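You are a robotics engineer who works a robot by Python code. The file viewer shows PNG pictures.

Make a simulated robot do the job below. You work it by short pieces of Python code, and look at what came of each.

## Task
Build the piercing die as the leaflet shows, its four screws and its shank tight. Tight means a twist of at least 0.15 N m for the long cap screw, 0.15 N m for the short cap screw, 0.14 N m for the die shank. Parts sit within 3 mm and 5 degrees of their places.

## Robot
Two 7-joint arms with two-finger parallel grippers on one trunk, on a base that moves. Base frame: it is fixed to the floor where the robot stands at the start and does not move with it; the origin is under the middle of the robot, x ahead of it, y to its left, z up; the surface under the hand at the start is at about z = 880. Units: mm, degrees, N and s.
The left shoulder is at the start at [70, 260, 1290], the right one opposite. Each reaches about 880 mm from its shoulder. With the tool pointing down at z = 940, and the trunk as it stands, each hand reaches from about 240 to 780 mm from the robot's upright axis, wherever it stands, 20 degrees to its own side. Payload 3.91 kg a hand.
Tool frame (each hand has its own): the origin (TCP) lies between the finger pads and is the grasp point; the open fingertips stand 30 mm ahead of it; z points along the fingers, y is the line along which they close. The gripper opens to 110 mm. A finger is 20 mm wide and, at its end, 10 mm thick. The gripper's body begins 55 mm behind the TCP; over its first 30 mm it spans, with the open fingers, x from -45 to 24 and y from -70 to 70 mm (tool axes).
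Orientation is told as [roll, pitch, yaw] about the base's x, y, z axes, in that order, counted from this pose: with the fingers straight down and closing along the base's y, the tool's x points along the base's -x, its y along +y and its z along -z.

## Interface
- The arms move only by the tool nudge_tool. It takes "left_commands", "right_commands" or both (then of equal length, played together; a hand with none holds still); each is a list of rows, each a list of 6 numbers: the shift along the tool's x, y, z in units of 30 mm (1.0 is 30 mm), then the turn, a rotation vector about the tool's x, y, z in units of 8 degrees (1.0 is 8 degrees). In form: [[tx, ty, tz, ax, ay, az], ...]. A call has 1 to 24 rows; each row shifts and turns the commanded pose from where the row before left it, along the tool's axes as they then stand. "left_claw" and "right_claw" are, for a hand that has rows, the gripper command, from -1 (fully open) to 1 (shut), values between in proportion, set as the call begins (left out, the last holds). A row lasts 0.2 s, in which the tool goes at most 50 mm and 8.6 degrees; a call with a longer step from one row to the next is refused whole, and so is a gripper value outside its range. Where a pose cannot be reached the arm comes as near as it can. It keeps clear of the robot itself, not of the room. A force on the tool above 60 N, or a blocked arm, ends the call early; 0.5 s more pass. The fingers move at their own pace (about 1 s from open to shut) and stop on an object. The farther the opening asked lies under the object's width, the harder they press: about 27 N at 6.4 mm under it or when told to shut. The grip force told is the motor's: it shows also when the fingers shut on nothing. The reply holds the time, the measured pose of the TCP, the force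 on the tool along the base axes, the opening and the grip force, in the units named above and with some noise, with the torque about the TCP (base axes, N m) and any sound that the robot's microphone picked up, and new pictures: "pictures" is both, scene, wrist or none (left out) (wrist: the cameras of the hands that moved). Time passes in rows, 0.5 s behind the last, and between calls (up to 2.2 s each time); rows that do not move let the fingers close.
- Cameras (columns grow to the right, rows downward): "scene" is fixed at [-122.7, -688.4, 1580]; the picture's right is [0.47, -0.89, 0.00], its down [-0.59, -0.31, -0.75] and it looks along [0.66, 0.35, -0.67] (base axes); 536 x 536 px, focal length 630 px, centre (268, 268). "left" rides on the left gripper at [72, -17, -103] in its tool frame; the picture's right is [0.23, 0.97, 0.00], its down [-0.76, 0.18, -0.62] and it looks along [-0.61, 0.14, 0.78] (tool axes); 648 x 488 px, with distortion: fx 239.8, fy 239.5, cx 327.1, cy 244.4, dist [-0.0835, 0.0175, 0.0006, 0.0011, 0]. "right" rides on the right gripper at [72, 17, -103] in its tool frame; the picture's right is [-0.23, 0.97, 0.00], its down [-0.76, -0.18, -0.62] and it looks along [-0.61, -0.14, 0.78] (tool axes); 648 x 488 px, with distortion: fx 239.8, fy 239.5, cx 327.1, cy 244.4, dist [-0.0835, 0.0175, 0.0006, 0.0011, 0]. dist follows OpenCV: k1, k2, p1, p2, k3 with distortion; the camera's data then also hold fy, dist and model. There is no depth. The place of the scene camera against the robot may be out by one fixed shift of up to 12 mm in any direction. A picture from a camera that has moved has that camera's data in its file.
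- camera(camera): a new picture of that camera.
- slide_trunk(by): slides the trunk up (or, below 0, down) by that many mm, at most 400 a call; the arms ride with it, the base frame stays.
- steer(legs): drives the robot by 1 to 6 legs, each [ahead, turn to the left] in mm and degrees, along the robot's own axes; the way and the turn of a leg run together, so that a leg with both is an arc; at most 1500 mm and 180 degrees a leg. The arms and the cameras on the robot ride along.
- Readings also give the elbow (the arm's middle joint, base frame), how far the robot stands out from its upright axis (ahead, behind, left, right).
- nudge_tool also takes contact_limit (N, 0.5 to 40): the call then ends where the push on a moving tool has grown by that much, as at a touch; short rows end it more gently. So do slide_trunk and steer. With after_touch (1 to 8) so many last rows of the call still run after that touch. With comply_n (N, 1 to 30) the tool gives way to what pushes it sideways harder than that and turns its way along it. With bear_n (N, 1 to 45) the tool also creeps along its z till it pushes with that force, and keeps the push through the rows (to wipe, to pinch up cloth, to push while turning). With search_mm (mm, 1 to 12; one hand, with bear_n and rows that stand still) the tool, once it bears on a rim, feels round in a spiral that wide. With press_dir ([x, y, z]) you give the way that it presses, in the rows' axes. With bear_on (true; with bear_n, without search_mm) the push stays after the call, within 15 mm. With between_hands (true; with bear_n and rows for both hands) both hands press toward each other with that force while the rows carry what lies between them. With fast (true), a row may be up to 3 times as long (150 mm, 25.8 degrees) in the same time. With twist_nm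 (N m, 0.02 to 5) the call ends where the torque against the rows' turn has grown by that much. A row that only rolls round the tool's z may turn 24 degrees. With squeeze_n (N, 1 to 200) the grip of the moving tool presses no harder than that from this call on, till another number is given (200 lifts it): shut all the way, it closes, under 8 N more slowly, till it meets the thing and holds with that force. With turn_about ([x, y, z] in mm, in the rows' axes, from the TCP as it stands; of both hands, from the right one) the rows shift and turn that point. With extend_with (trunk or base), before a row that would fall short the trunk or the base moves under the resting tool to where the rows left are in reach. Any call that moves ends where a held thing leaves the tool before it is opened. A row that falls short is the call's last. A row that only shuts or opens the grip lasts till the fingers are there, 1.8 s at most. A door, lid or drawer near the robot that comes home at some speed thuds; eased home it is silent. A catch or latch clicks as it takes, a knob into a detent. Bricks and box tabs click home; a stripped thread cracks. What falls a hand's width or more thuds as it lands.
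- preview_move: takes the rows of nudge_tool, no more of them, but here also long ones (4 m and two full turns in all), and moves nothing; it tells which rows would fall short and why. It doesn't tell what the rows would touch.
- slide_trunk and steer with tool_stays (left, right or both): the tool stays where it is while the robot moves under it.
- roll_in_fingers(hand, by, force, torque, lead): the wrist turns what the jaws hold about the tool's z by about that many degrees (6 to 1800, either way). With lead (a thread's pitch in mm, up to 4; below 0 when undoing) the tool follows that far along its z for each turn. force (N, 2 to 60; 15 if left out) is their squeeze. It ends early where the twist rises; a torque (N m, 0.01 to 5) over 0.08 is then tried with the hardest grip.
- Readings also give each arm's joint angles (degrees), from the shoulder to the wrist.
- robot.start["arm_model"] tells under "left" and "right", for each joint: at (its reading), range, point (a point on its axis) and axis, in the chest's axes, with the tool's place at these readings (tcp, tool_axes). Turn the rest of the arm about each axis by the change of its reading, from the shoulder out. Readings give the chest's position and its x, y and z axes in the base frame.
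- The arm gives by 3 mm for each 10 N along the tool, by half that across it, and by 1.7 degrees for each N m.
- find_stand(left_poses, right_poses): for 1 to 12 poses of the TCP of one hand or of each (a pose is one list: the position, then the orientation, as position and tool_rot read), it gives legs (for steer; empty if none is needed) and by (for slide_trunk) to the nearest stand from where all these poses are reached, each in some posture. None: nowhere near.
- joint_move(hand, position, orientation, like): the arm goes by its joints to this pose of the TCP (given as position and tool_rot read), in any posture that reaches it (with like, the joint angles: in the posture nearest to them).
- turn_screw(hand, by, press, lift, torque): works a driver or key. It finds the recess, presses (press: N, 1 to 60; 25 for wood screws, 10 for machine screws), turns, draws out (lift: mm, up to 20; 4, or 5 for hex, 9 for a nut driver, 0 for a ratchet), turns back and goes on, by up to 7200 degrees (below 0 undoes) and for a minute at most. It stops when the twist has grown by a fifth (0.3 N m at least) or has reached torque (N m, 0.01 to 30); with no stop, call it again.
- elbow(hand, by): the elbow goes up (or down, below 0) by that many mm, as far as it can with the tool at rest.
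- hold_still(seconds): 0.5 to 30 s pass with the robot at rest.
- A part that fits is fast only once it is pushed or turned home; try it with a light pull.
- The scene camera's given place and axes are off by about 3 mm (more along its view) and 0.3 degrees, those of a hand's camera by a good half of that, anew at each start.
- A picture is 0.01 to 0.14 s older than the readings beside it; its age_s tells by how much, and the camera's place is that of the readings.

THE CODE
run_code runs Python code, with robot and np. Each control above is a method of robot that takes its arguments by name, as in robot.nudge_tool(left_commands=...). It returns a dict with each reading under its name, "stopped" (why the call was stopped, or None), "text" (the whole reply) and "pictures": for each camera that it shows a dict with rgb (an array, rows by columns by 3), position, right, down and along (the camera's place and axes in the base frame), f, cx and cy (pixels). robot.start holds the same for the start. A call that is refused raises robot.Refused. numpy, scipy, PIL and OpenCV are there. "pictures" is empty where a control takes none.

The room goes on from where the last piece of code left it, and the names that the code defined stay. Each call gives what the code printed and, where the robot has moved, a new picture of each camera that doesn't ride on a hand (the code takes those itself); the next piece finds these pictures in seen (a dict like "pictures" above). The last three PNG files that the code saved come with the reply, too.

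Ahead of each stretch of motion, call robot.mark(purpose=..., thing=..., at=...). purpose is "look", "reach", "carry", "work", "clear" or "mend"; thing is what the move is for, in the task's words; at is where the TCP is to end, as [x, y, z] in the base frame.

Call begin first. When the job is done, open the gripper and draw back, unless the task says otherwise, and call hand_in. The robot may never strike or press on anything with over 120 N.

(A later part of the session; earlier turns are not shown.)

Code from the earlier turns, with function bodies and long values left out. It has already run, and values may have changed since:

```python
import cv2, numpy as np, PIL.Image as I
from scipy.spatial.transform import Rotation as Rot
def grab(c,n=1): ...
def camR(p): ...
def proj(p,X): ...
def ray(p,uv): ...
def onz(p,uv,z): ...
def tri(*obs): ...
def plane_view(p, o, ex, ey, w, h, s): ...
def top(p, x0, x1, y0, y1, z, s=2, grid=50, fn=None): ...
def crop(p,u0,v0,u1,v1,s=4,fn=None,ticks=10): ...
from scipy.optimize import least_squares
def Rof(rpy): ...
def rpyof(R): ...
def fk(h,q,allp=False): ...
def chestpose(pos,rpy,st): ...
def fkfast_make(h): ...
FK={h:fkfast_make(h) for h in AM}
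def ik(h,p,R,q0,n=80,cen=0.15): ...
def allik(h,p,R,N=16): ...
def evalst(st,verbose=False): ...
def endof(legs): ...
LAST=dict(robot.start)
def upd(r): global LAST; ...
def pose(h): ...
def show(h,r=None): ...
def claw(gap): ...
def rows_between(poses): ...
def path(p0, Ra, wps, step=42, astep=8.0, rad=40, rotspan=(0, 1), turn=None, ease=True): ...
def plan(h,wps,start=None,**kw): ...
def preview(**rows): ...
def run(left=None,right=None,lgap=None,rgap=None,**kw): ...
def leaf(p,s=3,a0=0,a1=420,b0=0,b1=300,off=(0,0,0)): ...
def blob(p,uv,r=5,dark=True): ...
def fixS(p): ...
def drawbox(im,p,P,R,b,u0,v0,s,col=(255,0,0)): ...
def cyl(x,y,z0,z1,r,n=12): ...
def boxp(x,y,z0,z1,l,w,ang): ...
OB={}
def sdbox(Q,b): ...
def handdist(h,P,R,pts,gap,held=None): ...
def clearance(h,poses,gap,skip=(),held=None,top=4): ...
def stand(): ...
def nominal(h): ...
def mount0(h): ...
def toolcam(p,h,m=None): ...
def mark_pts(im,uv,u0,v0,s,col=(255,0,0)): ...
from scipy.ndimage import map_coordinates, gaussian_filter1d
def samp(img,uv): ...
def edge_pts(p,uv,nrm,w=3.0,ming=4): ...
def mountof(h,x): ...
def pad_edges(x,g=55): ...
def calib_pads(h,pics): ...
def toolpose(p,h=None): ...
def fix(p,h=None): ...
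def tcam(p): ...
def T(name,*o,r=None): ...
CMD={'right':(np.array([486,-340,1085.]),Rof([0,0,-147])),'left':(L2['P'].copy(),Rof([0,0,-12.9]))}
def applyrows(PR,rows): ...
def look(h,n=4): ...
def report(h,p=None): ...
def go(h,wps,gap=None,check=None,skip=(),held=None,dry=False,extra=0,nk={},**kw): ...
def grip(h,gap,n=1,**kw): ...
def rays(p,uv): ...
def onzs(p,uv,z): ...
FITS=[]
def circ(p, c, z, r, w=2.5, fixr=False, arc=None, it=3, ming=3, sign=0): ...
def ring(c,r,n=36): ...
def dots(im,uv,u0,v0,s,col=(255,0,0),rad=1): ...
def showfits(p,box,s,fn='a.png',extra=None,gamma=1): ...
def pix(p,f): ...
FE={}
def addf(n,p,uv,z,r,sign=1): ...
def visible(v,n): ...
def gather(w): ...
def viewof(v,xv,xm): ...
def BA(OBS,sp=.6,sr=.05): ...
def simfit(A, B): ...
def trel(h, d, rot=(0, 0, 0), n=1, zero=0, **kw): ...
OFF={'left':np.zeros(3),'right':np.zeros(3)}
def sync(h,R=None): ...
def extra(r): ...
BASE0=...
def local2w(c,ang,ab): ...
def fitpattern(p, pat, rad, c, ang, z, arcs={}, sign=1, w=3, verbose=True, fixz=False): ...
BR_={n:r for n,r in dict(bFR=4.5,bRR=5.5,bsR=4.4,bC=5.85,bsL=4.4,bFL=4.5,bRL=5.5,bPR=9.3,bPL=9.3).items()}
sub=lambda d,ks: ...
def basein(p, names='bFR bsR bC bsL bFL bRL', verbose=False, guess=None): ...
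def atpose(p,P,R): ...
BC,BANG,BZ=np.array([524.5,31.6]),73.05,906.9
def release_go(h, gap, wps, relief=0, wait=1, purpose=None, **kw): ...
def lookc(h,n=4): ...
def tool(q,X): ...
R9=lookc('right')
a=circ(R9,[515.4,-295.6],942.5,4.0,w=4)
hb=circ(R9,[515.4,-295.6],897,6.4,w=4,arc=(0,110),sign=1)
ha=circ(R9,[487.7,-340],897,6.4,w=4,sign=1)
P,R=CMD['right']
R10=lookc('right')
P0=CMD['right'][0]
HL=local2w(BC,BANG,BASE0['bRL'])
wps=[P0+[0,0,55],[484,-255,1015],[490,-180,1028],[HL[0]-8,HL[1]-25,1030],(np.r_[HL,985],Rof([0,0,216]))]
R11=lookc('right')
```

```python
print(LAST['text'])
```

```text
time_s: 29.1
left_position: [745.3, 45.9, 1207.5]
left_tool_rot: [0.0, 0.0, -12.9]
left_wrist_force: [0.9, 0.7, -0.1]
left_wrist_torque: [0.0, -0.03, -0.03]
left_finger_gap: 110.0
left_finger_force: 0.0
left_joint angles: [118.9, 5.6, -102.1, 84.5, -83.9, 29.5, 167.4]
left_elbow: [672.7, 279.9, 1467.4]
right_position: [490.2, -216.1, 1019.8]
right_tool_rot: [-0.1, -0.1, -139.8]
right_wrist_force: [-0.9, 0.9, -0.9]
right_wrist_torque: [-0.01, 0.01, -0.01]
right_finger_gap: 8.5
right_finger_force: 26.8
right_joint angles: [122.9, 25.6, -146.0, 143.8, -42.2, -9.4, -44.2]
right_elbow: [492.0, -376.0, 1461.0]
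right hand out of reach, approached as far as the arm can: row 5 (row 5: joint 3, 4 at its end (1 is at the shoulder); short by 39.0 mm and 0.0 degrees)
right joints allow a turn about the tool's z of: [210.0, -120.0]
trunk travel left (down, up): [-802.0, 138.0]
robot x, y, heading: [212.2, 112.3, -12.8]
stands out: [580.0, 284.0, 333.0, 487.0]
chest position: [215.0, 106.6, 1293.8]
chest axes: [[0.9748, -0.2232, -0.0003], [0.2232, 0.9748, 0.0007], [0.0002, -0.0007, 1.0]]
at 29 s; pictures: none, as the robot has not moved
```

```python
def sync(h,R=None):
    p=fix(grab(h,1)); CMD[h]=((p['P']+pose(h)[0])/2-OFF[h],R if R is not None else CMD[h][1])
def mustreach(**rows):
    n=max(len(r) for r in rows.values())
    a={h+'_commands':list(r)+[[0.]*6]*(n-len(r)) for h,r in rows.items()}
    if n>24:
        for h,r in rows.items():
            r=a[h+'_commands']; ps=[(np.zeros(3),np.eye(3))]
            for x in r: ps.append(applyrows(ps[-1],[x]))
            ix=np.unique(np.linspace(0,n,25).round().astype(int)); a[h+'_commands']=rows_between([ps[i] for i in ix])
    t=robot.preview_move(**a)['text']
    if 'every row is in reach' not in t: raise RuntimeError('NOT MOVED: '+t)
def bad(r): 
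    b=r['stopped'] or [l for l in r['text'].split('\n') if 'out of reach' in l]
    return b
def notes(r):
    for l in r['text'].split('\n'):
        if not l.startswith(('time_s','left_','right_','trunk','robot x','stands','chest','right joints','left joints')): print('  >>',l)
        elif 'mean' in l: print('  >>',l)
def run(left=None,right=None,lgap=None,rgap=None,**kw):
    rr={h:r for h,r in (('left',left),('right',right)) if r is not None}
    n=max(len(r) for r in rr.values()); rr={h:list(r)+[[0.]*6]*(n-len(r)) for h,r in rr.items()}
    for i in range(0,n,24):
        a={h+'_commands':r[i:i+24] for h,r in rr.items()}
        if i==0 and lgap is not None: a['left_claw']=claw(lgap)
        if i==0 and rgap is not None: a['right_claw']=claw(rgap)
        r=upd(robot.nudge_tool(**a,**kw))
        if bad(r): break
    for h in rr: show(h)
    notes(r)
    return r
def mkrows(h,wps,relief=None,wait=1,**kw):
    P,R=CMD[h]; pre=[]; 
    if relief is not None:
        P1=P-R[:,2]*relief; pre=rows_between([(P,R),(P1,R)])+[[0.]*6]*wait; P=P1
    ps=path(P,R,wps,**kw); return pre+rows_between(ps),ps
def go(h,wps,gap=None,check=None,skip=(),held=None,dry=False,minc=8,nk={},mark=None,**kw):
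    rows,ps=mkrows(h,wps,**kw)
    c=clearance(h,ps,check or gap or LAST[h+'_finger_gap'],skip,held)
    mustreach(**{h:rows})
    if dry: print(len(rows),'rows ok'); return ps
    if c<minc: raise RuntimeError('NOT MOVED: clearance')
    if mark: robot.mark(purpose=mark[0],thing=mark[1],at=[round(float(v),1) for v in wps[-1][0]])
    r=run(**{h:rows,h[0]+'gap':gap},**nk)
    if bad(r): sync(h,pose(h)[1]); raise RuntimeError('ENDED EARLY')
    CMD[h]=applyrows(CMD[h],rows)
    return r
def clearance(h,poses,gap,skip=(),held=None,top=4):
    dp=[]
    for (a,Ra),(b,Rb) in zip(poses[:-1],poses[1:]):
        rv=Rot.from_matrix(Ra.T@Rb).as_rotvec()
        for t in (0,.25,.5,.75): dp.append((a+(b-a)*t,Ra@Rot.from_rotvec(rv*t).as_matrix()))
    dp.append(poses[-1]); out=[]
    for n,pts in OB.items():
        if n in skip: continue
        d=[handdist(h,P,R,pts,gap,held) for P,R in dp]; i=int(np.argmin([x[0] for x in d]))
        out.append((round(float(d[i][0]),1),n,d[i][1],i//4))
    print('clearance',sorted(out)[:top]); return sorted(out)[0][0]
OFF['right']=np.array([0,0,-1.5])
sync('right',Rof([0,0,220]))
wps=[[525,-160,1026],[HL[0]-5,HL[1]-25,1030],(np.r_[HL,985],Rof([0,0,216]))]
go('right',wps,rad=30,rotspan=(.3,.9),held=[-5,5,-5,5,8,68],mark=('carry','dowel pin'))
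R11=lookc('right')
crop(R11,150,60,500,300,3,'a.png')
```

```text
clearance [(17.7, 'dow1', 'held', 6), (21.7, 'key', 'body', 10), (32.8, 'pilA', 'fing', 0), (34.3, 'pilB', 'fing', 1)]
right t 31.5 pos [553.4, 74.3, 982.7] rot [0.0, 0.0, -144.0] F [0.2, -0.3, -0.4] T [0.05, -0.01, -0.02] gap 8.5 27.2 q [107, -15, -118, 114, -54, 3, -13] stop None
 cam-pose [554.47  74.39 982.74] [  -0.     -0.11 -144.  ] | reading-cmd [-0.37  1.55 -2.3 ] [0. 0. 0.] | cam-cmd [ 0.7   1.63 -2.26] [-0.06  0.09  0.  ]
at 32 s; pictures: scene, a.png
```

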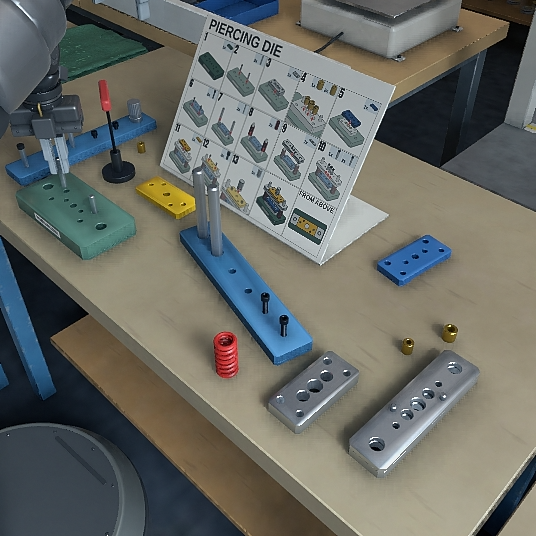

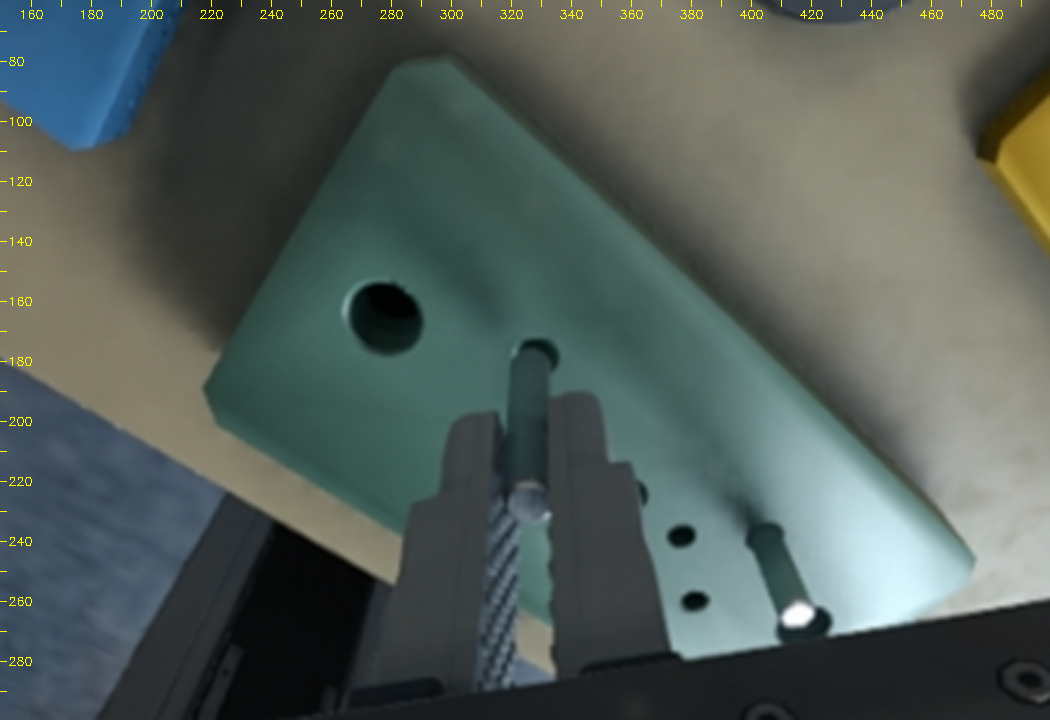

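```python
def rim(p,c,z,r,w=3,fixr=False,arc=None,it=3,thr=9,inside=False):
    # outermost edge against the surround (or, inside=True, innermost edge against the middle)
    c=np.array(c[:2],float); a0=np.arctan2(*(p['position'][:2]-c)[::-1])
    a=a0+np.radians(np.arange(0,360,6) if arc is None else np.linspace(arc[0]-arc[1],arc[0]+arc[1],50))
    D=np.stack([np.cos(a),np.sin(a),0*a],1)
    for k in range(it):
        X=np.r_[c,z]+r*D; uv=proj(p,X); tn=proj(p,X+.05*np.stack([-D[:,1],D[:,0],0*a],1))-uv; n=tn[:,::-1]*[1,-1]; n/=np.linalg.norm(n,axis=1)[:,None]
        n*=np.sign(((proj(p,X+.05*D)-uv)*n).sum(1))[:,None]*(-1 if inside else 1)
        ww=(w if k==0 else min(w,1.5))+1.5
        t=np.arange(ww,-ww-.01,-.1); pr=samp(p['rgb'],uv[:,None,:]+t[None,:,None]*n[:,None,:])
        g=np.linalg.norm(gaussian_filter1d(pr,3,axis=1,order=1,mode='nearest'),axis=2)*10
        E=[]
        for j in range(len(a)):
            gj=g[j]; pk=[i for i in range(4,len(t)-4) if gj[i]>=gj[i-1] and gj[i]>gj[i+1] and gj[i]>max(thr,.3*gj.max())]
            if pk: E.append(uv[j]+t[pk[0]]*n[j])
        if len(E)<8: return None
        E=np.array(E); Q=onzs(p,E,z)[:,:2]
        s=least_squares(lambda x:np.linalg.norm(Q-x[:2],axis=1)-(r if fixr else x[2]),np.r_[c,r],loss='cauchy',f_scale=.15)
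        c=s.x[:2]; r=r if fixr else s.x[2]
    FITS.append((p,np.r_[c,z],r,E))
    return np.array([c[0],c[1],z,r,np.median(np.abs(s.fun)),len(E)])
FITS.clear()
m={}
for n,arc in (('bPL',None),('bsR',None),('bFR',None),('bRL',(0,100)),('bRR',(0,90))):
    m[n]=rim(R11,local2w(BC,BANG,BASE0[n]),BZ,BR_[n]+.2,w=4,arc=arc); print(n,m[n],m[n][:2]-local2w(BC,BANG,BASE0[n]))
k,t,r=simfit([local2w(BC,BANG,BASE0[n]) for n in m],[m[n] for n in m]);print(abs(k),np.degrees(np.angle(k)),r)
print(tool(R11,m['bRL']))
tc=tcam(R11)
print('top',onz(tc,(326.3,227.5),7.5)); print('tip',circ(tc,onz(tc,(326.6,181.5),67.5),67.5,4.6,w=2,arc=(0,75)))
showfits(R11,(250,140,430,280),6)
```

```text
bPL [547.28 110.3  906.9    9.55   0.15  60.  ] [-1.71 -1.65]
bsR [516.39   6.78 906.9    4.28   0.03  60.  ] [-1.41 -2.81]
bFR [494.33 -11.12 906.9    4.47   0.13  60.  ] [-1.55 -3.36]
bRL [552.29  70.63 906.9    5.74   0.09  50.  ] [-1.48 -2.13]
bRR [526.05 -17.53 906.9    6.03   0.02  50.  ] [-1.13 -3.04]
1.01014159765199 0.3600355590300808 [ 0.04+0.03j -0.  +0.1j  -0.03-0.12j -0.03-0.08j  0.03+0.06j]
[-2.37  0.85 76.6 ]
top [-0.1  -0.37  7.5 ]
tip [ 0.01 -0.25 67.5   4.83  0.09 50.  ]
at 32 s; pictures: a.png
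```

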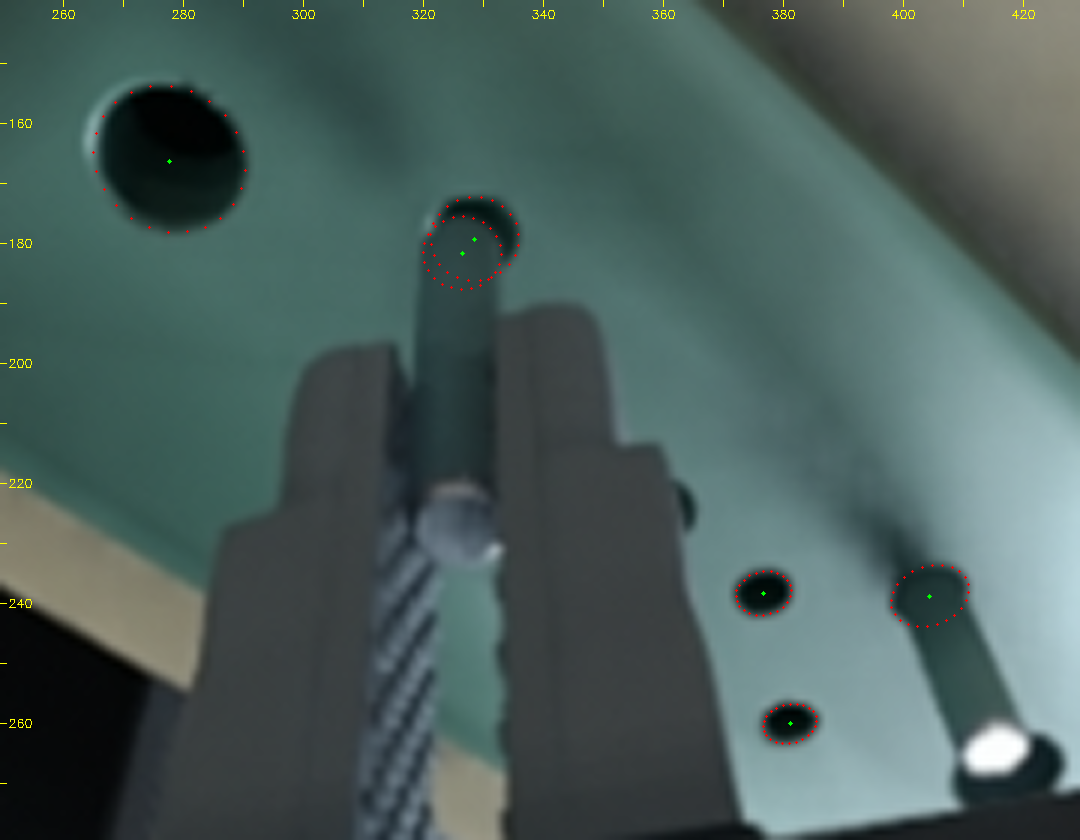

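```python
def insert(h,dxy,free,depth,lim=10,rot=(0,0,0),st=3.0,thing='',**kw):
    # first row: side correction and most of the free gap; then straight along z
    P,R=CMD[h]; R1=R@Rot.from_rotvec(rot,degrees=True).as_matrix()
    P1=P+R@np.array([dxy[0],dxy[1],free]); n=min(22,max(1,int(np.ceil(depth/st))))
    ps=[(P,R),(P1,R1)]+[(P1+R1[:,2]*depth*t,R1) for t in np.arange(1,n+1)/n]
    rows=rows_between(ps); mustreach(**{h:rows})
    robot.mark(purpose='work',thing=thing,at=[round(float(v),1) for v in ps[-1][0]])
    z0=(pose(h)[0][2]+fix(grab(h))['P'][2])/2
    r=run(**{h:rows},contact_limit=lim,**kw)
    z1=(pose(h)[0][2]+fix(grab(h))['P'][2])/2
    if bad(r):
        d=(P1[2]+OFF[h][2]-z1)/-R1[2,2]; CMD[h]=(P1+R1[:,2]*d,R1)
    else: CMD[h]=ps[-1]
    print('went down',round(z0-z1,1),'cmd-based',round(P[2]+OFF[h][2]-z1,1))
    return r
r=insert('right',[-1.7,1.05],3.5,33,lim=14,thing='dowel pin')
R12=lookc('right');crop(R12,230,130,480,290,4,'a.png')
```

```text
right t 34.4 pos [553.2, 71.7, 949.0] rot [0.0, 0.0, -144.1] F [-0.2, 0.4, 7.4] T [0.05, -0.05, -0.01] gap 8.5 27.4 q [98, -14, -117, 111, -60, -2, -16] stop None
went down 33.6 cmd-based 34.3
 cam-pose [552.47  72.15 949.33] [   0.06   -0.04 -144.15] | reading-cmd [0.19 0.79 0.5 ] [ 0.   0.  -0.1] | cam-cmd [-0.54  1.25  0.83] [-0.07 -0.   -0.15]
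at 34 s; pictures: scene, a.png
```

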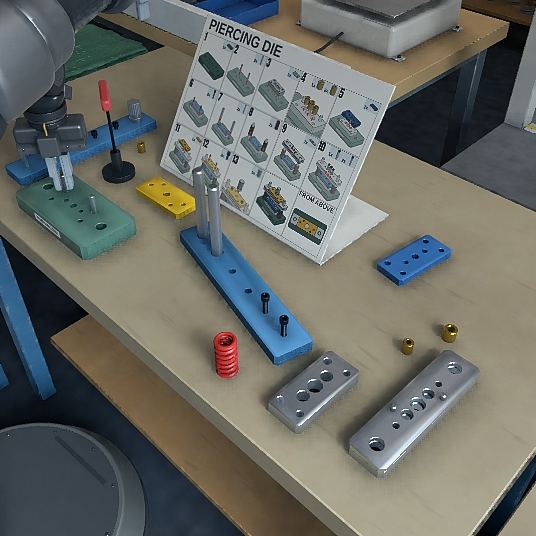

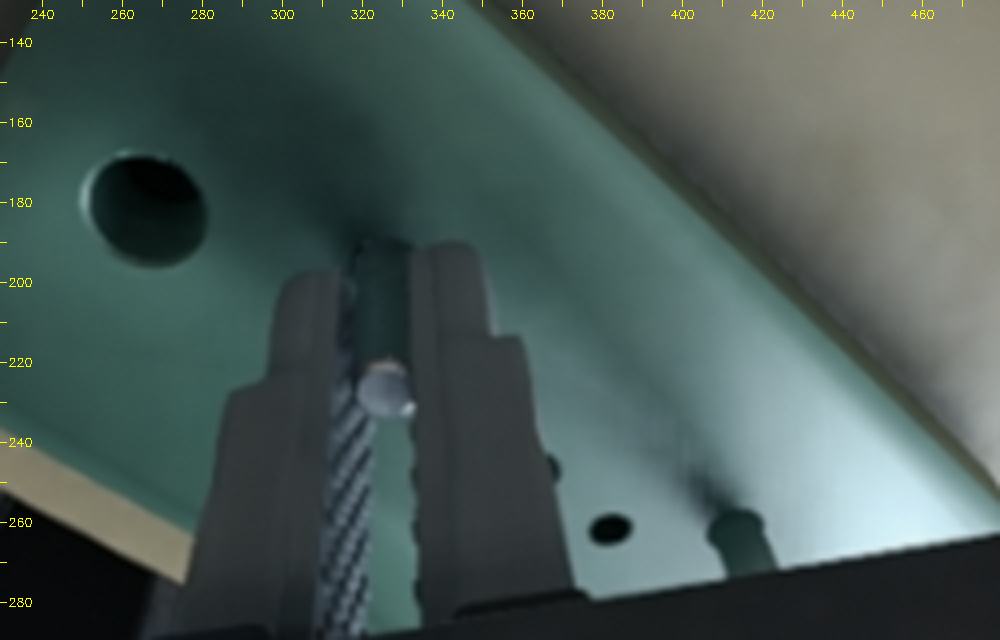

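```python
OB['dow2']=cyl(*HL,907,943.3,5)
OB['rackR']=boxp(502,-318,878,897,330,60,58)
OB['holder']=boxp(404.4,-634,878,900,220,50,-18.3)
P0=CMD['right'][0]
DC=FE['d4']['X'];DA=np.degrees(np.arctan2(*(FE['d5']['X']-FE['d3']['X'])[1::-1]));print(DC,DA)
wps=[P0+[0,0,70],[540,-160,1085],[505,-310,1085],[385,-490,1020],([DC[0],DC[1],975],Rof([0,0,180+DA]))]
ps=go('right',wps,relief=2,check=70,skip=['dow2'],rotspan=(.2,.9),rad=60,dry=True)
```

```text
[ 370.79 -504.71  898.26] -18.000126954442546
clearance [(22.5, 'key', 'body', 0), (22.7, 'pilB', 'tip', 7), (26.2, 'pilA', 'tip', 8), (48.9, 'scrA', 'tip', 18)]
Traceback (most recent call last):
  File "code39", line 8, in <module>
    ps=go('right',wps,relief=2,check=70,skip=['dow2'],rotspan=(.2,.9),rad=60,dry=True)
  File "code36", line 41, in go
    mustreach(**{h:rows})
    ~~~~~~~~~^^^^^^^^^^^^
  File "code36", line 13, in mustreach
    if 'every row is in reach' not in t: raise RuntimeError('NOT MOVED: '+t)
                                         ^^^^^^^^^^^^^^^^^^^^^^^^^^^^^^^^^^^
RuntimeError: NOT MOVED: right hand would fall short: row 18, 19 (row 18: joint 3, 5 at its end (1 is at the shoulder); short by 10.0 mm and 1.0 degrees; another posture of the arm reaches the last pose; with extend_with the robot looks for a place from which the rows are in reach)
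at 34 s; pictures: scene
```

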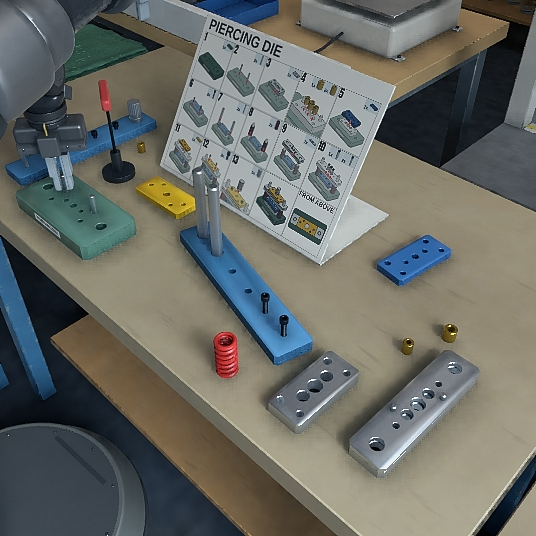

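```python
def tryw(h,wps,**kw):
    try: go(h,wps,dry=True,**kw); return True
    except RuntimeError as e: print(e); return False
RD=Rof([0,0,180+DA])
for wps in ([P0+[0,0,70],[540,-160,1080],[515,-310,1080],[470,-430,990],([DC[0],DC[1],970],RD)],
            [P0+[0,0,70],[540,-160,1080],[515,-310,1080],[480,-480,985],[DC[0],DC[1],975],([DC[0],DC[1],911],RD)],
            [P0+[0,0,50],[492,-150,985],[482,-260,985],[470,-440,980],([DC[0],DC[1],965],RD)],
            ):
    tryw('right',wps,relief=2,check=70,skip=['dow2'],rotspan=(.2,.9),rad=60)
st=stand()
for zt in (1290,1350,1410):
  for pos in ([371,-505,975],[371,-505,911],[420,-450,1020],[505,-310,1085],[352,-377,950]):
    p,R=chestpose(pos,[0,0,162],st[:3]+(zt,)); q,e=ik('right',p,R,[100,60,-110,120,-70,0,-30]);print(zt,pos,q.round(),round(e,1),FK['right'](q)[2][3].round())
```

```text
clearance [(16.1, 'scrA', 'tip', 17), (18.0, 'pilB', 'tip', 7), (20.9, 'pilA', 'tip', 11), (22.5, 'key', 'body', 0)]
21 rows ok
clearance [(16.1, 'rackR', 'fing', 21), (17.9, 'pilB', 'tip', 7), (21.2, 'pilA', 'tip', 8), (22.0, 'scrA', 'tip', 17)]
23 rows ok
clearance [(9.8, 'scrA', 'tip', 15), (12.3, 'pilA', 'body', 8), (16.3, 'scrB', 'tip', 14), (22.0, 'dow1', 'tip', 4)]
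20 rows ok
1290 [371, -505, 975] [ 30.  96. -47. 119. -72.  -4. -60.] 0.0 [  80. -639.   25.]
1290 [371, -505, 911] [ 39.  91. -66. 114. -65. -10. -64.] 0.0 [  93. -639.   -9.]
1290 [420, -450, 1020] [ 126.   84. -130.  128.  -84.   -0.  -42.] 0.0 [ 134. -633.   22.]
1290 [505, -310, 1085] [ 116.   56. -111.  138.  -80.   11.   -5.] 0.0 [ 284. -559.   94.]
1290 [352, -377, 950] [ 58.  86. -79. 144. -79. -18. -29.] 0.0 [ 120. -636.  -24.]
1350 [371, -505, 975] [ 39.  91. -65. 114. -65. -10. -64.] 0.0 [  92. -639.   -7.]
1350 [371, -505, 911] [ 33.  86. -69. 107. -56. -13. -68.] 0.0 [ 109. -635.  -41.]
1350 [420, -450, 1020] [ 72.  84. -85. 123. -80.  -9. -46.] 0.0 [ 139. -633.  -19.]
1350 [505, -310, 1085] [ 104.   57. -110.  136.  -79.   -0.   -7.] 0.0 [ 298. -560.   48.]
1350 [352, -377, 950] [ 43.  83. -77. 135. -68. -27. -38.] 0.0 [ 127. -632.  -51.]
1410 [371, -505, 975] [ 33.  86. -69. 108. -57. -13. -68.] 0.0 [ 108. -636.  -38.]
1410 [371, -505, 911] [ 26.  80. -69.  99. -49. -15. -73.] 0.0 [ 122. -627.  -80.]
1410 [420, -450, 1020] [ 57.  81. -81. 118. -71. -15. -51.] 0.0 [ 147. -629.  -44.]
1410 [505, -310, 1085] [  92.   56. -108.  131.  -77.  -10.  -11.] 0.0 [ 304. -558.   -2.]
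1410 [352, -377, 950] [ 30.  78. -73. 126. -59. -32. -48.] 0.0 [ 130. -625.  -86.]
at 34 s; pictures: scene
```

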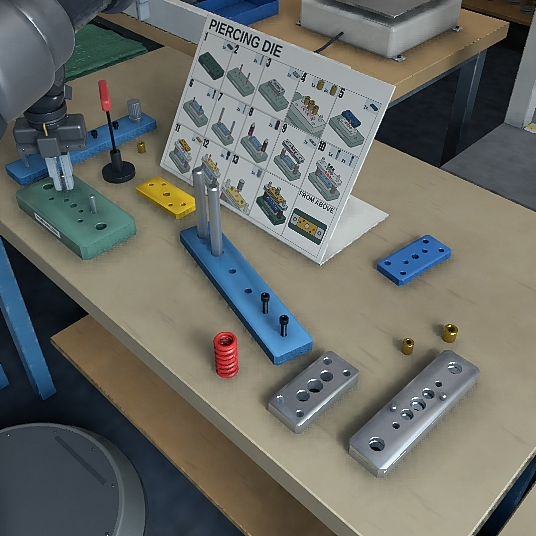

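```python
def slide(by,purpose,thing,h='right',**kw):
    robot.mark(purpose=purpose,thing=thing,at=[round(float(v),1) for v in CMD[h][0]+[0,0,by]])
    z0=LAST['chest position'][2]
    r=upd(robot.slide_trunk(by=by,**kw)); show('right');show('left'); notes(r); print('chest',z0,'->',r['chest position'][2])
    for k in CMD:
        if kw.get('tool_stays') not in (k,'both'): CMD[k]=(CMD[k][0]+[0,0,by],CMD[k][1])
    return r
robot.mark(purpose='clear',thing='dowel pin',at=(CMD['right'][0]+[0,0,2]).round(1).tolist())
trel('right',[0,0,-2],rgap=70)
slide(100,'clear','dowel pin')
R13=lookc('right');crop(R13,150,0,500,300,3,'a.png')
P0=CMD['right'][0]
wps=[[545,-160,1082],[515,-310,1082],[440,-460,1020],([DC[0],DC[1],975],RD)]
tryw('right',wps,check=70,rotspan=(.1,.9),rad=60)
```

```text
right t 35.2 pos [552.9, 72.2, 949.2] rot [0.0, 0.0, -144.1] F [0.7, 0.3, -0.6] T [0.01, -0.02, -0.02] gap 70.5 0.0 q [98, -14, -117, 111, -60, -2, -16] stop None
right t 37.0 pos [552.6, 73.0, 1048.6] rot [0.0, 0.0, -144.1] F [-0.1, 0.1, 0.1] T [0.0, 0.02, -0.02] gap 70.5 0.0 q [98, -14, -116, 112, -61, -2, -16] stop None
left t 37.0 pos [745.4, 45.5, 1306.5] rot [-0.1, 0.1, -12.9] F [-0.3, 0.1, -0.2] T [0.01, 0.02, 0.03] gap 110.0 0.1 q [119, 6, -102, 84, -84, 30, 167] stop None
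chest 1293.1 -> 1389.5
 cam-pose [ 553.23   72.32 1046.63] [   0.02   -0.19 -144.11] | reading-cmd [-0.41  2.09 -1.9 ] [ 0.   0.  -0.1] | cam-cmd [ 0.22  1.41 -3.87] [-0.12  0.14 -0.11]
clearance [(21.9, 'pilB', 'tip', 6), (23.8, 'pilA', 'tip', 7), (35.1, 'scrA', 'tip', 15), (46.6, 'key', 'fing', 0)]
17 rows ok
at 37 s; pictures: scene, a.png
```

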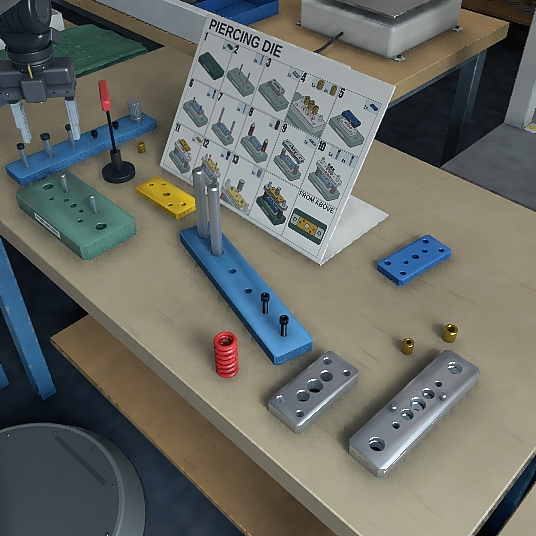

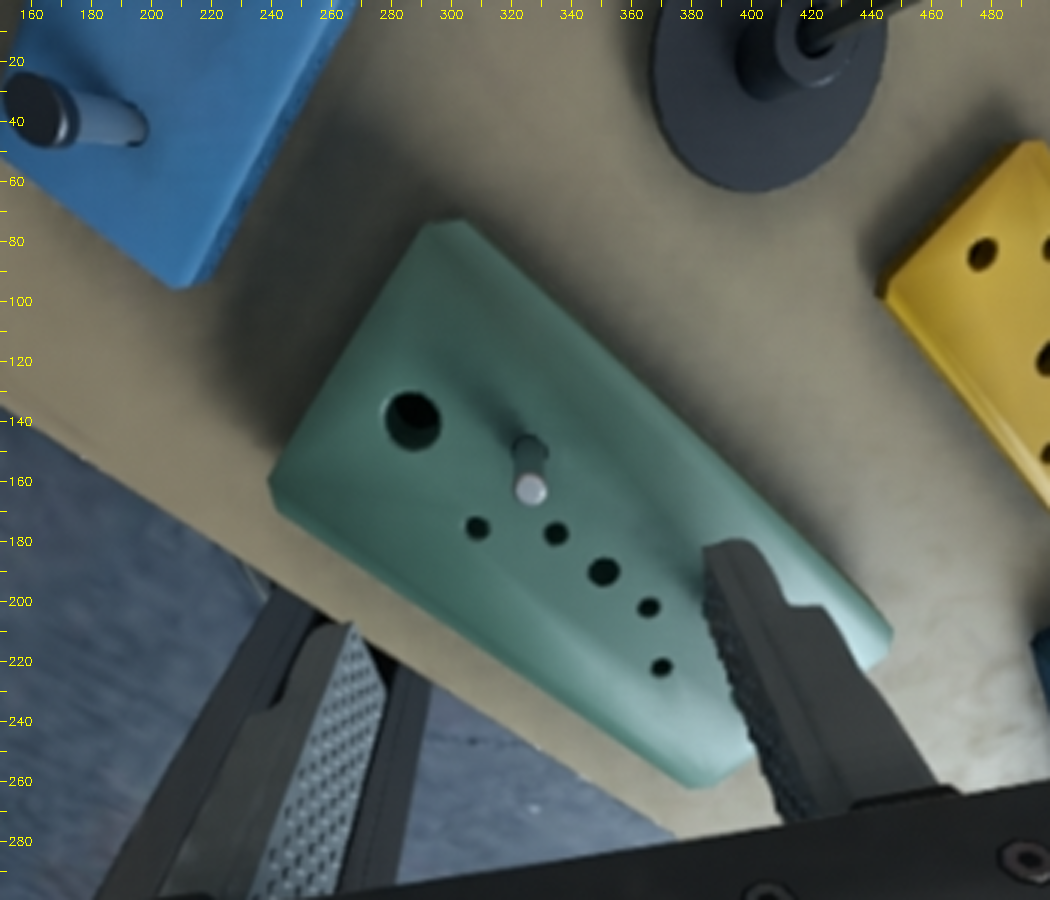

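```python
CMD['right']=(CMD['right'][0]+[0,1.3,-1.3],CMD['right'][1])
go('right',wps,rotspan=(.1,.9),rad=60,mark=('reach','die block'))
R14=lookc('right');crop(R14,150,0,500,300,3,'a.png')
```

```text
clearance [(21.8, 'pilB', 'tip', 6), (23.8, 'pilA', 'tip', 7), (35.0, 'scrA', 'tip', 15), (46.4, 'key', 'fing', 0)]
right t 41.1 pos [371.7, -504.6, 974.3] rot [-0.1, -0.2, 162.2] F [0.5, 0.1, 0.2] T [0.03, 0.01, -0.02] gap 70.5 0.0 q [94, 88, -128, 111, -57, -11, -66] stop None
 cam-pose [ 369.34 -505.15  974.57] [ -0.15  -0.1  162.16] | reading-cmd [ 0.91  0.11 -0.7 ] [0.16 0.16 0.2 ] | cam-cmd [-1.45 -0.44 -0.43] [0.17 0.05 0.16]
at 41 s; pictures: scene, a.png
```

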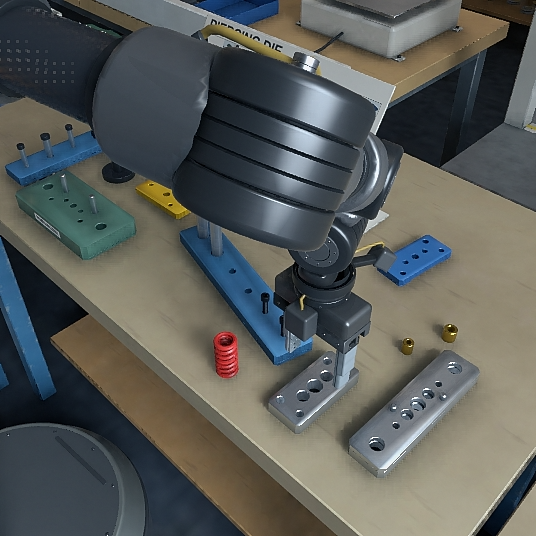

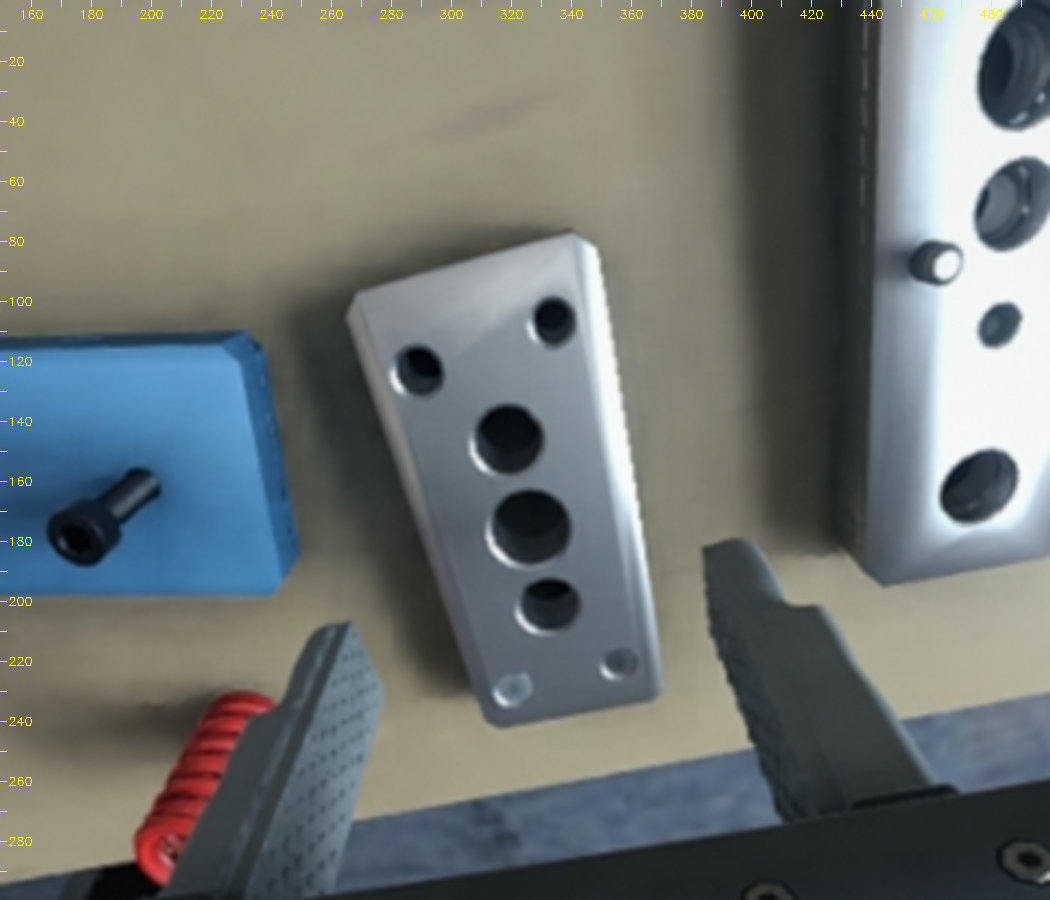

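```python
def fitpat(p,pat,rad,c,ang,z,arcs={},w=3,verbose=True,fixz=False,fn=None,**kw):
    fn=fn or rim
    for it in range(2):
        m={}; n0=len(FITS)
        for n in pat:
            f=fn(p,local2w(c,ang,pat[n]),z,rad[n],w=w if it==0 else 1.5,arc=arcs.get(n),**kw)
            if f is not None and f[4]<.35: m[n]=f
        if it==0: del FITS[n0:]
        uv={n:pix(p,f) for n,f in m.items()}
        def res(x): return np.concatenate([proj(p,np.r_[local2w(x[:2],x[2],pat[n]),z if fixz else x[3]])-uv[n] for n in m])
        s=least_squares(res,np.r_[c[:2],ang,z],loss='soft_l1',f_scale=.2); c,ang=s.x[:2],s.x[2]; z=z if fixz else s.x[3]
    if verbose:
        print('pattern',c,round(ang,2),round(z,2)); a=np.radians(ang)
        for n in m:
            d=onz(p,uv[n],z)[:2]-c; print('   ',n,np.array([d@[np.cos(a),np.sin(a)],d@[np.sin(a),-np.cos(a)]]),'r',round(m[n][3],2),'res',round(m[n][4],2))
    return c,ang,z
DIE=sub(BASE0,'bFR bRR bsR bC bsL bFL bRL'); DIER=dict(bFR=5.3,bRR=6.2,bsR=9,bC=11,bsL=9,bFL=5.3,bRL=6.2)
FITS.clear()
c,ang,z=fitpat(R14,DIE,DIER,DC,162,898.3)
print(tool(R14,np.r_[c,z]),rpyof(R14['R']))
showfits(R14,(255,65,385,250),6)
```

```text
pattern [ 371.35 -503.95] 162.11 897.38
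    bFR [-46.11 -16.04] r 5.35 res 0.12
    bRR [-42.98  16.01] r 6.12 res 0.12
    bsR [-23.     0.14] r 8.91 res 0.35
    bC [-0.04  0.1 ] r 10.99 res 0.08
    bsL [22.99  0.03] r 9.03 res 0.16
    bFL [ 45.86 -16.24] r 5.49 res 0.15
    bRL [47.93 16.27] r 5.94 res 0.2
[ 0.5  -0.73 76.12] [ -0.12  -0.15 162.18]
at 41 s; pictures: a.png
```

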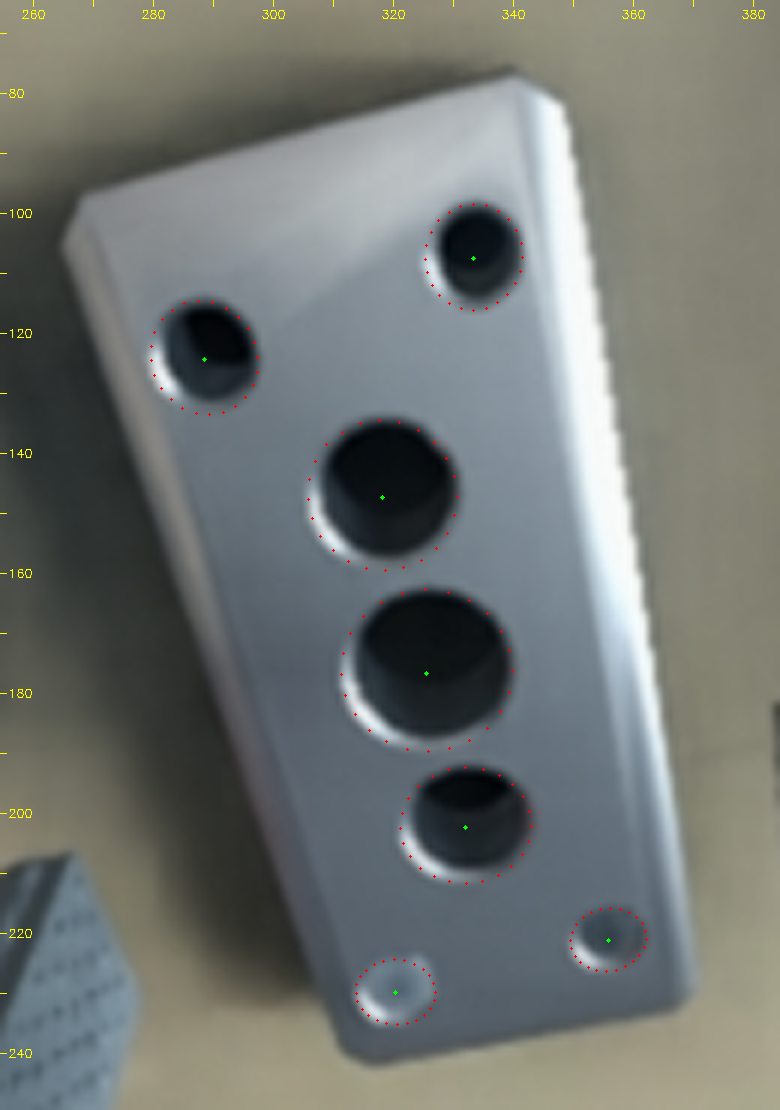

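```python
BASE0.update(bRR=np.array([-43.,16]),bRL=np.array([48.,16]),bFR=np.array([-46.,-16]),bFL=np.array([46.,-16]))
DIE=sub(BASE0,'bFR bRR bsR bC bsL bFL bRL')
P,R=CMD['right']; go('right',[(P+R@[0.5,-0.73,62],R)],step=28,mark=('reach','die block'))
grip('right',0)
R15=lookc('right');crop(R15,150,0,500,300,3,'a.png')
P0=CMD['right'][0]
RB=Rof([0,0,BANG])
wps=[P0+[0,0,90],[430,-450,1050],[505,-340,1088],[540,-150,1088],[BC[0],BC[1]-20,1040],(np.r_[BC,990],RB)]
tryw('right',wps,held=[-61,61,-26,26,13,35],rotspan=(.15,.85),rad=50)
```

```text
clearance [(15.7, 'rackR', 'tip', 4), (37.6, 'spring1', 'body', 4), (38.9, 'holder', 'fing', 4), (40.0, 'scrA', 'body', 4)]
right t 42.4 pos [370.8, -503.7, 912.8] rot [-0.1, -0.2, 162.2] F [-0.9, -0.2, 0.4] T [0.01, 0.0, -0.01] gap 70.5 0.0 q [74, 82, -122, 104, -44, -12, -68] stop None
right t 43.4 pos [371.0, -504.0, 912.7] rot [-0.1, -0.2, 162.2] F [0.4, -1.7, -0.7] T [0.14, 0.14, -0.03] gap 55.9 26.6 q [74, 82, -122, 104, -44, -12, -68] stop None
  >> left_mean force: [0.12, -0.16, 0.04]
  >> right_mean force: [0.82, -0.78, 0.12]
 cam-pose [ 370.61 -505.44  912.12] [ -0.14  -0.22 162.2 ] | reading-cmd [-0.49  0.17 -0.3 ] [0.16 0.16 0.2 ] | cam-cmd [-0.88 -1.27 -0.88] [0.2  0.16 0.2 ]
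clearance [(11.7, 'dow1', 'held', 19), (11.7, 'dow2', 'held', 19), (19.6, 'pilB', 'held', 13), (22.0, 'rackR', 'fing', 0)]
19 rows ok
at 43 s; pictures: scene, a.png
```

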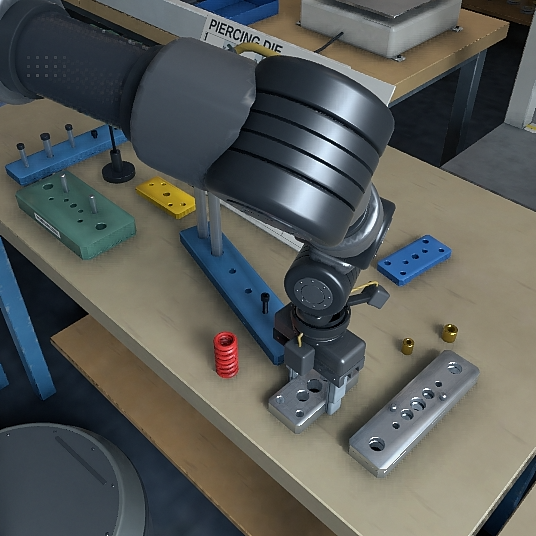

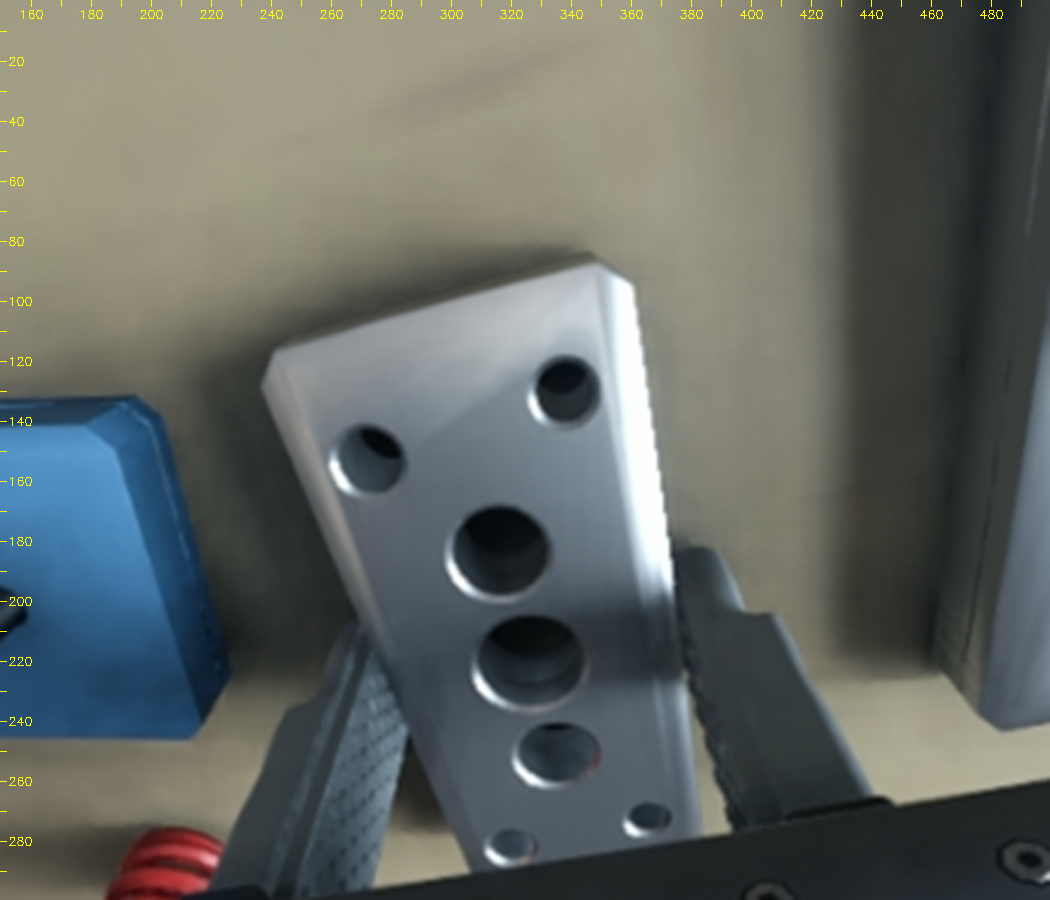

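```python
go('right',[(P0+[0,0,60],CMD['right'][1])],step=25,held=[-61,61,-28,28,13,35],mark=('carry','die block'))
R16=lookc('right')
def heldpat(p,pat,rad,c,ang,z,**kw):
    # tool-frame fit; a mirrored copy of the tool frame (x, -y, -z) keeps z up
    h=p['name']; q=atpose(p,np.zeros(3),np.diag([1.,-1,-1]))
    c,ang,z=fitpat(q,pat,rad,c,ang,z,**kw); return q,c,ang,z
FITS.clear()
q,c,ang,z=heldpat(R15,DIE,DIER,[0,0],180,-14.1)
q,c,ang,z=heldpat(R16,DIE,DIER,[0,0],180,-14.1)
showfits(q,(225,75,400,300),4)
```

```text
clearance [(22.0, 'rackR', 'held', 0), (37.6, 'spring1', 'body', 0), (40.0, 'scrA', 'body', 0), (46.0, 'holder', 'fing', 0)]
right t 45.4 pos [371.7, -501.5, 973.5] rot [-0.2, -0.2, 162.2] F [0.8, 0.6, -9.3] T [0.0, 0.0, 0.02] gap 55.9 27.2 q [81, 88, -115, 111, -58, -12, -65] stop None
 cam-pose [ 369.08 -503.21  973.18] [ -0.13  -0.19 162.15] | reading-cmd [0.21 2.67 0.5 ] [0.25 0.13 0.2 ] | cam-cmd [-2.4   0.96  0.18] [0.19 0.14 0.15]
pattern [-0.23  0.43] 180.15 -13.43
    bFR [-45.95 -16.19] r 5.44 res 0.05
    bRR [-43.07  16.02] r 6.08 res 0.13
    bsR [-22.87   0.14] r 8.95 res 0.13
    bC [0.05 0.14] r 10.98 res 0.17
    bsL [22.97 -0.09] r 9.15 res 0.18
    bFL [ 45.99 -15.97] r 5.42 res 0.15
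    bRL [47.83 15.81] r 6.4 res 0.14
pattern [-0.18  0.32] 180.01 -13.45
    bFR [-45.99 -15.97] r 5.46 res 0.04
    bRR [-43.02  15.96] r 6.29 res 0.09
    bsR [-23.14   0.03] r 9.27 res 0.1
    bC [ 0.18 -0.08] r 11.0 res 0.13
    bsL [22.94  0.02] r 9.15 res 0.1
    bFL [ 46.07 -15.91] r 5.41 res 0.13
    bRL [48.03 15.9 ] r 6.32 res 0.13
at 45 s; pictures: scene, a.png
```

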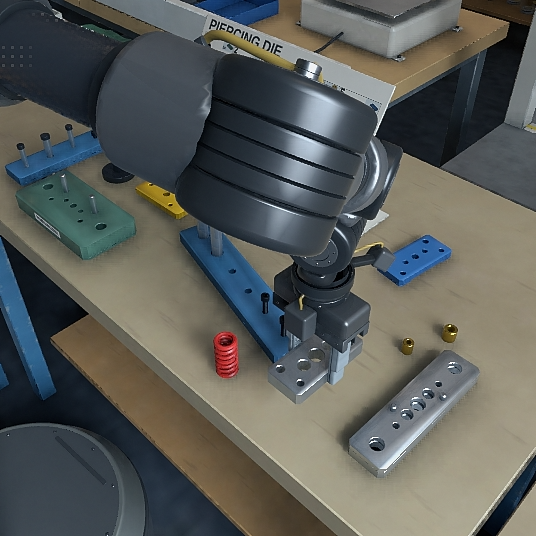

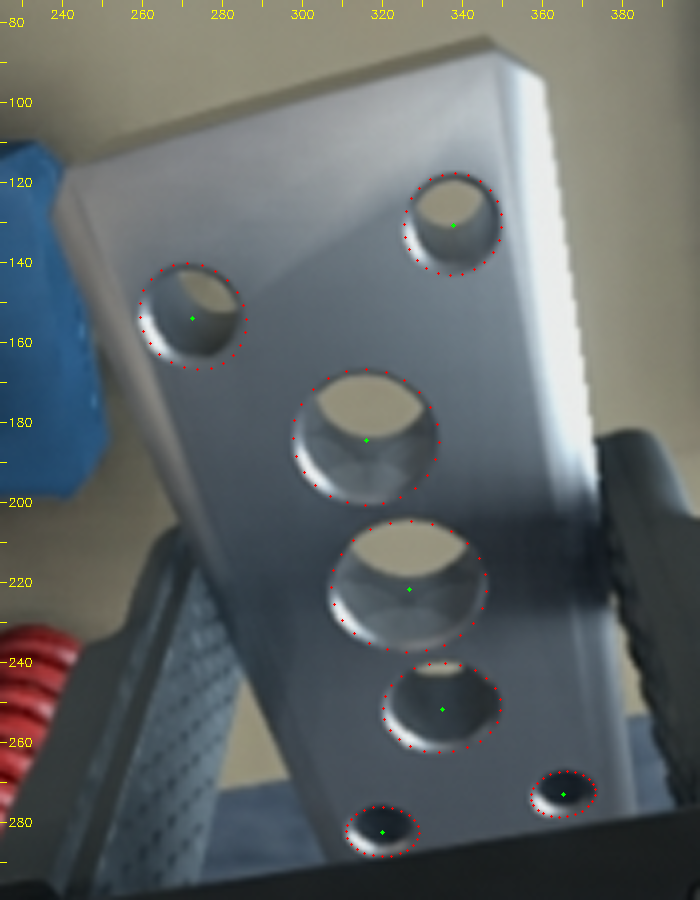

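```python
wps=[[400,-480,1020],[505,-340,1088],[540,-150,1088],[BC[0],BC[1]-20,1040],(np.r_[BC,992],RB)]
go('right',wps,held=[-61,61,-28,28,13,36],rotspan=(.05,.85),rad=50,step=38,mark=('carry','die block'))
R17=lookc('right')
FITS.clear()
q,c,ang,z=heldpat(R17,DIE,DIER,[0,0],180,-13.5)
showfits(q,(150,0,500,300),3,extra=proj(R17,ring(np.r_[local2w(BC,BANG,BASE0['bPR']),BZ],9.6)))
```

```text
clearance [(12.7, 'dow1', 'held', 19), (12.7, 'dow2', 'held', 19), (18.1, 'pilB', 'held', 12), (23.0, 'pilA', 'held', 11)]
right t 50.3 pos [524.6, 32.5, 992.9] rot [0.3, 0.1, 73.2] F [-0.3, -1.0, -9.3] T [0.03, -0.03, -0.02] gap 55.9 26.9 q [87, -8, -117, 116, -66, -14, 126] stop None
 cam-pose [521.84  31.3  990.35] [ 0.19  0.07 73.17] | reading-cmd [0.1 0.9 0.9] [-0.01  0.32  0.15] | cam-cmd [-2.66 -0.3  -1.65] [-0.01  0.21  0.12]
pattern [-0.24  0.31] 180.02 -13.46
    bFR [-45.99 -16.07] r 5.51 res 0.05
    bRR [-43.02  16.  ] r 6.24 res 0.09
    bsR [-22.83   0.41] r 8.75 res 0.25
    bC [-0.06 -0.01] r 11.08 res 0.11
    bsL [22.97 -0.03] r 9.02 res 0.1
    bFL [ 46.03 -16.02] r 5.29 res 0.09
    bRL [47.95 15.97] r 6.18 res 0.29
at 50 s; pictures: scene, a.png
```

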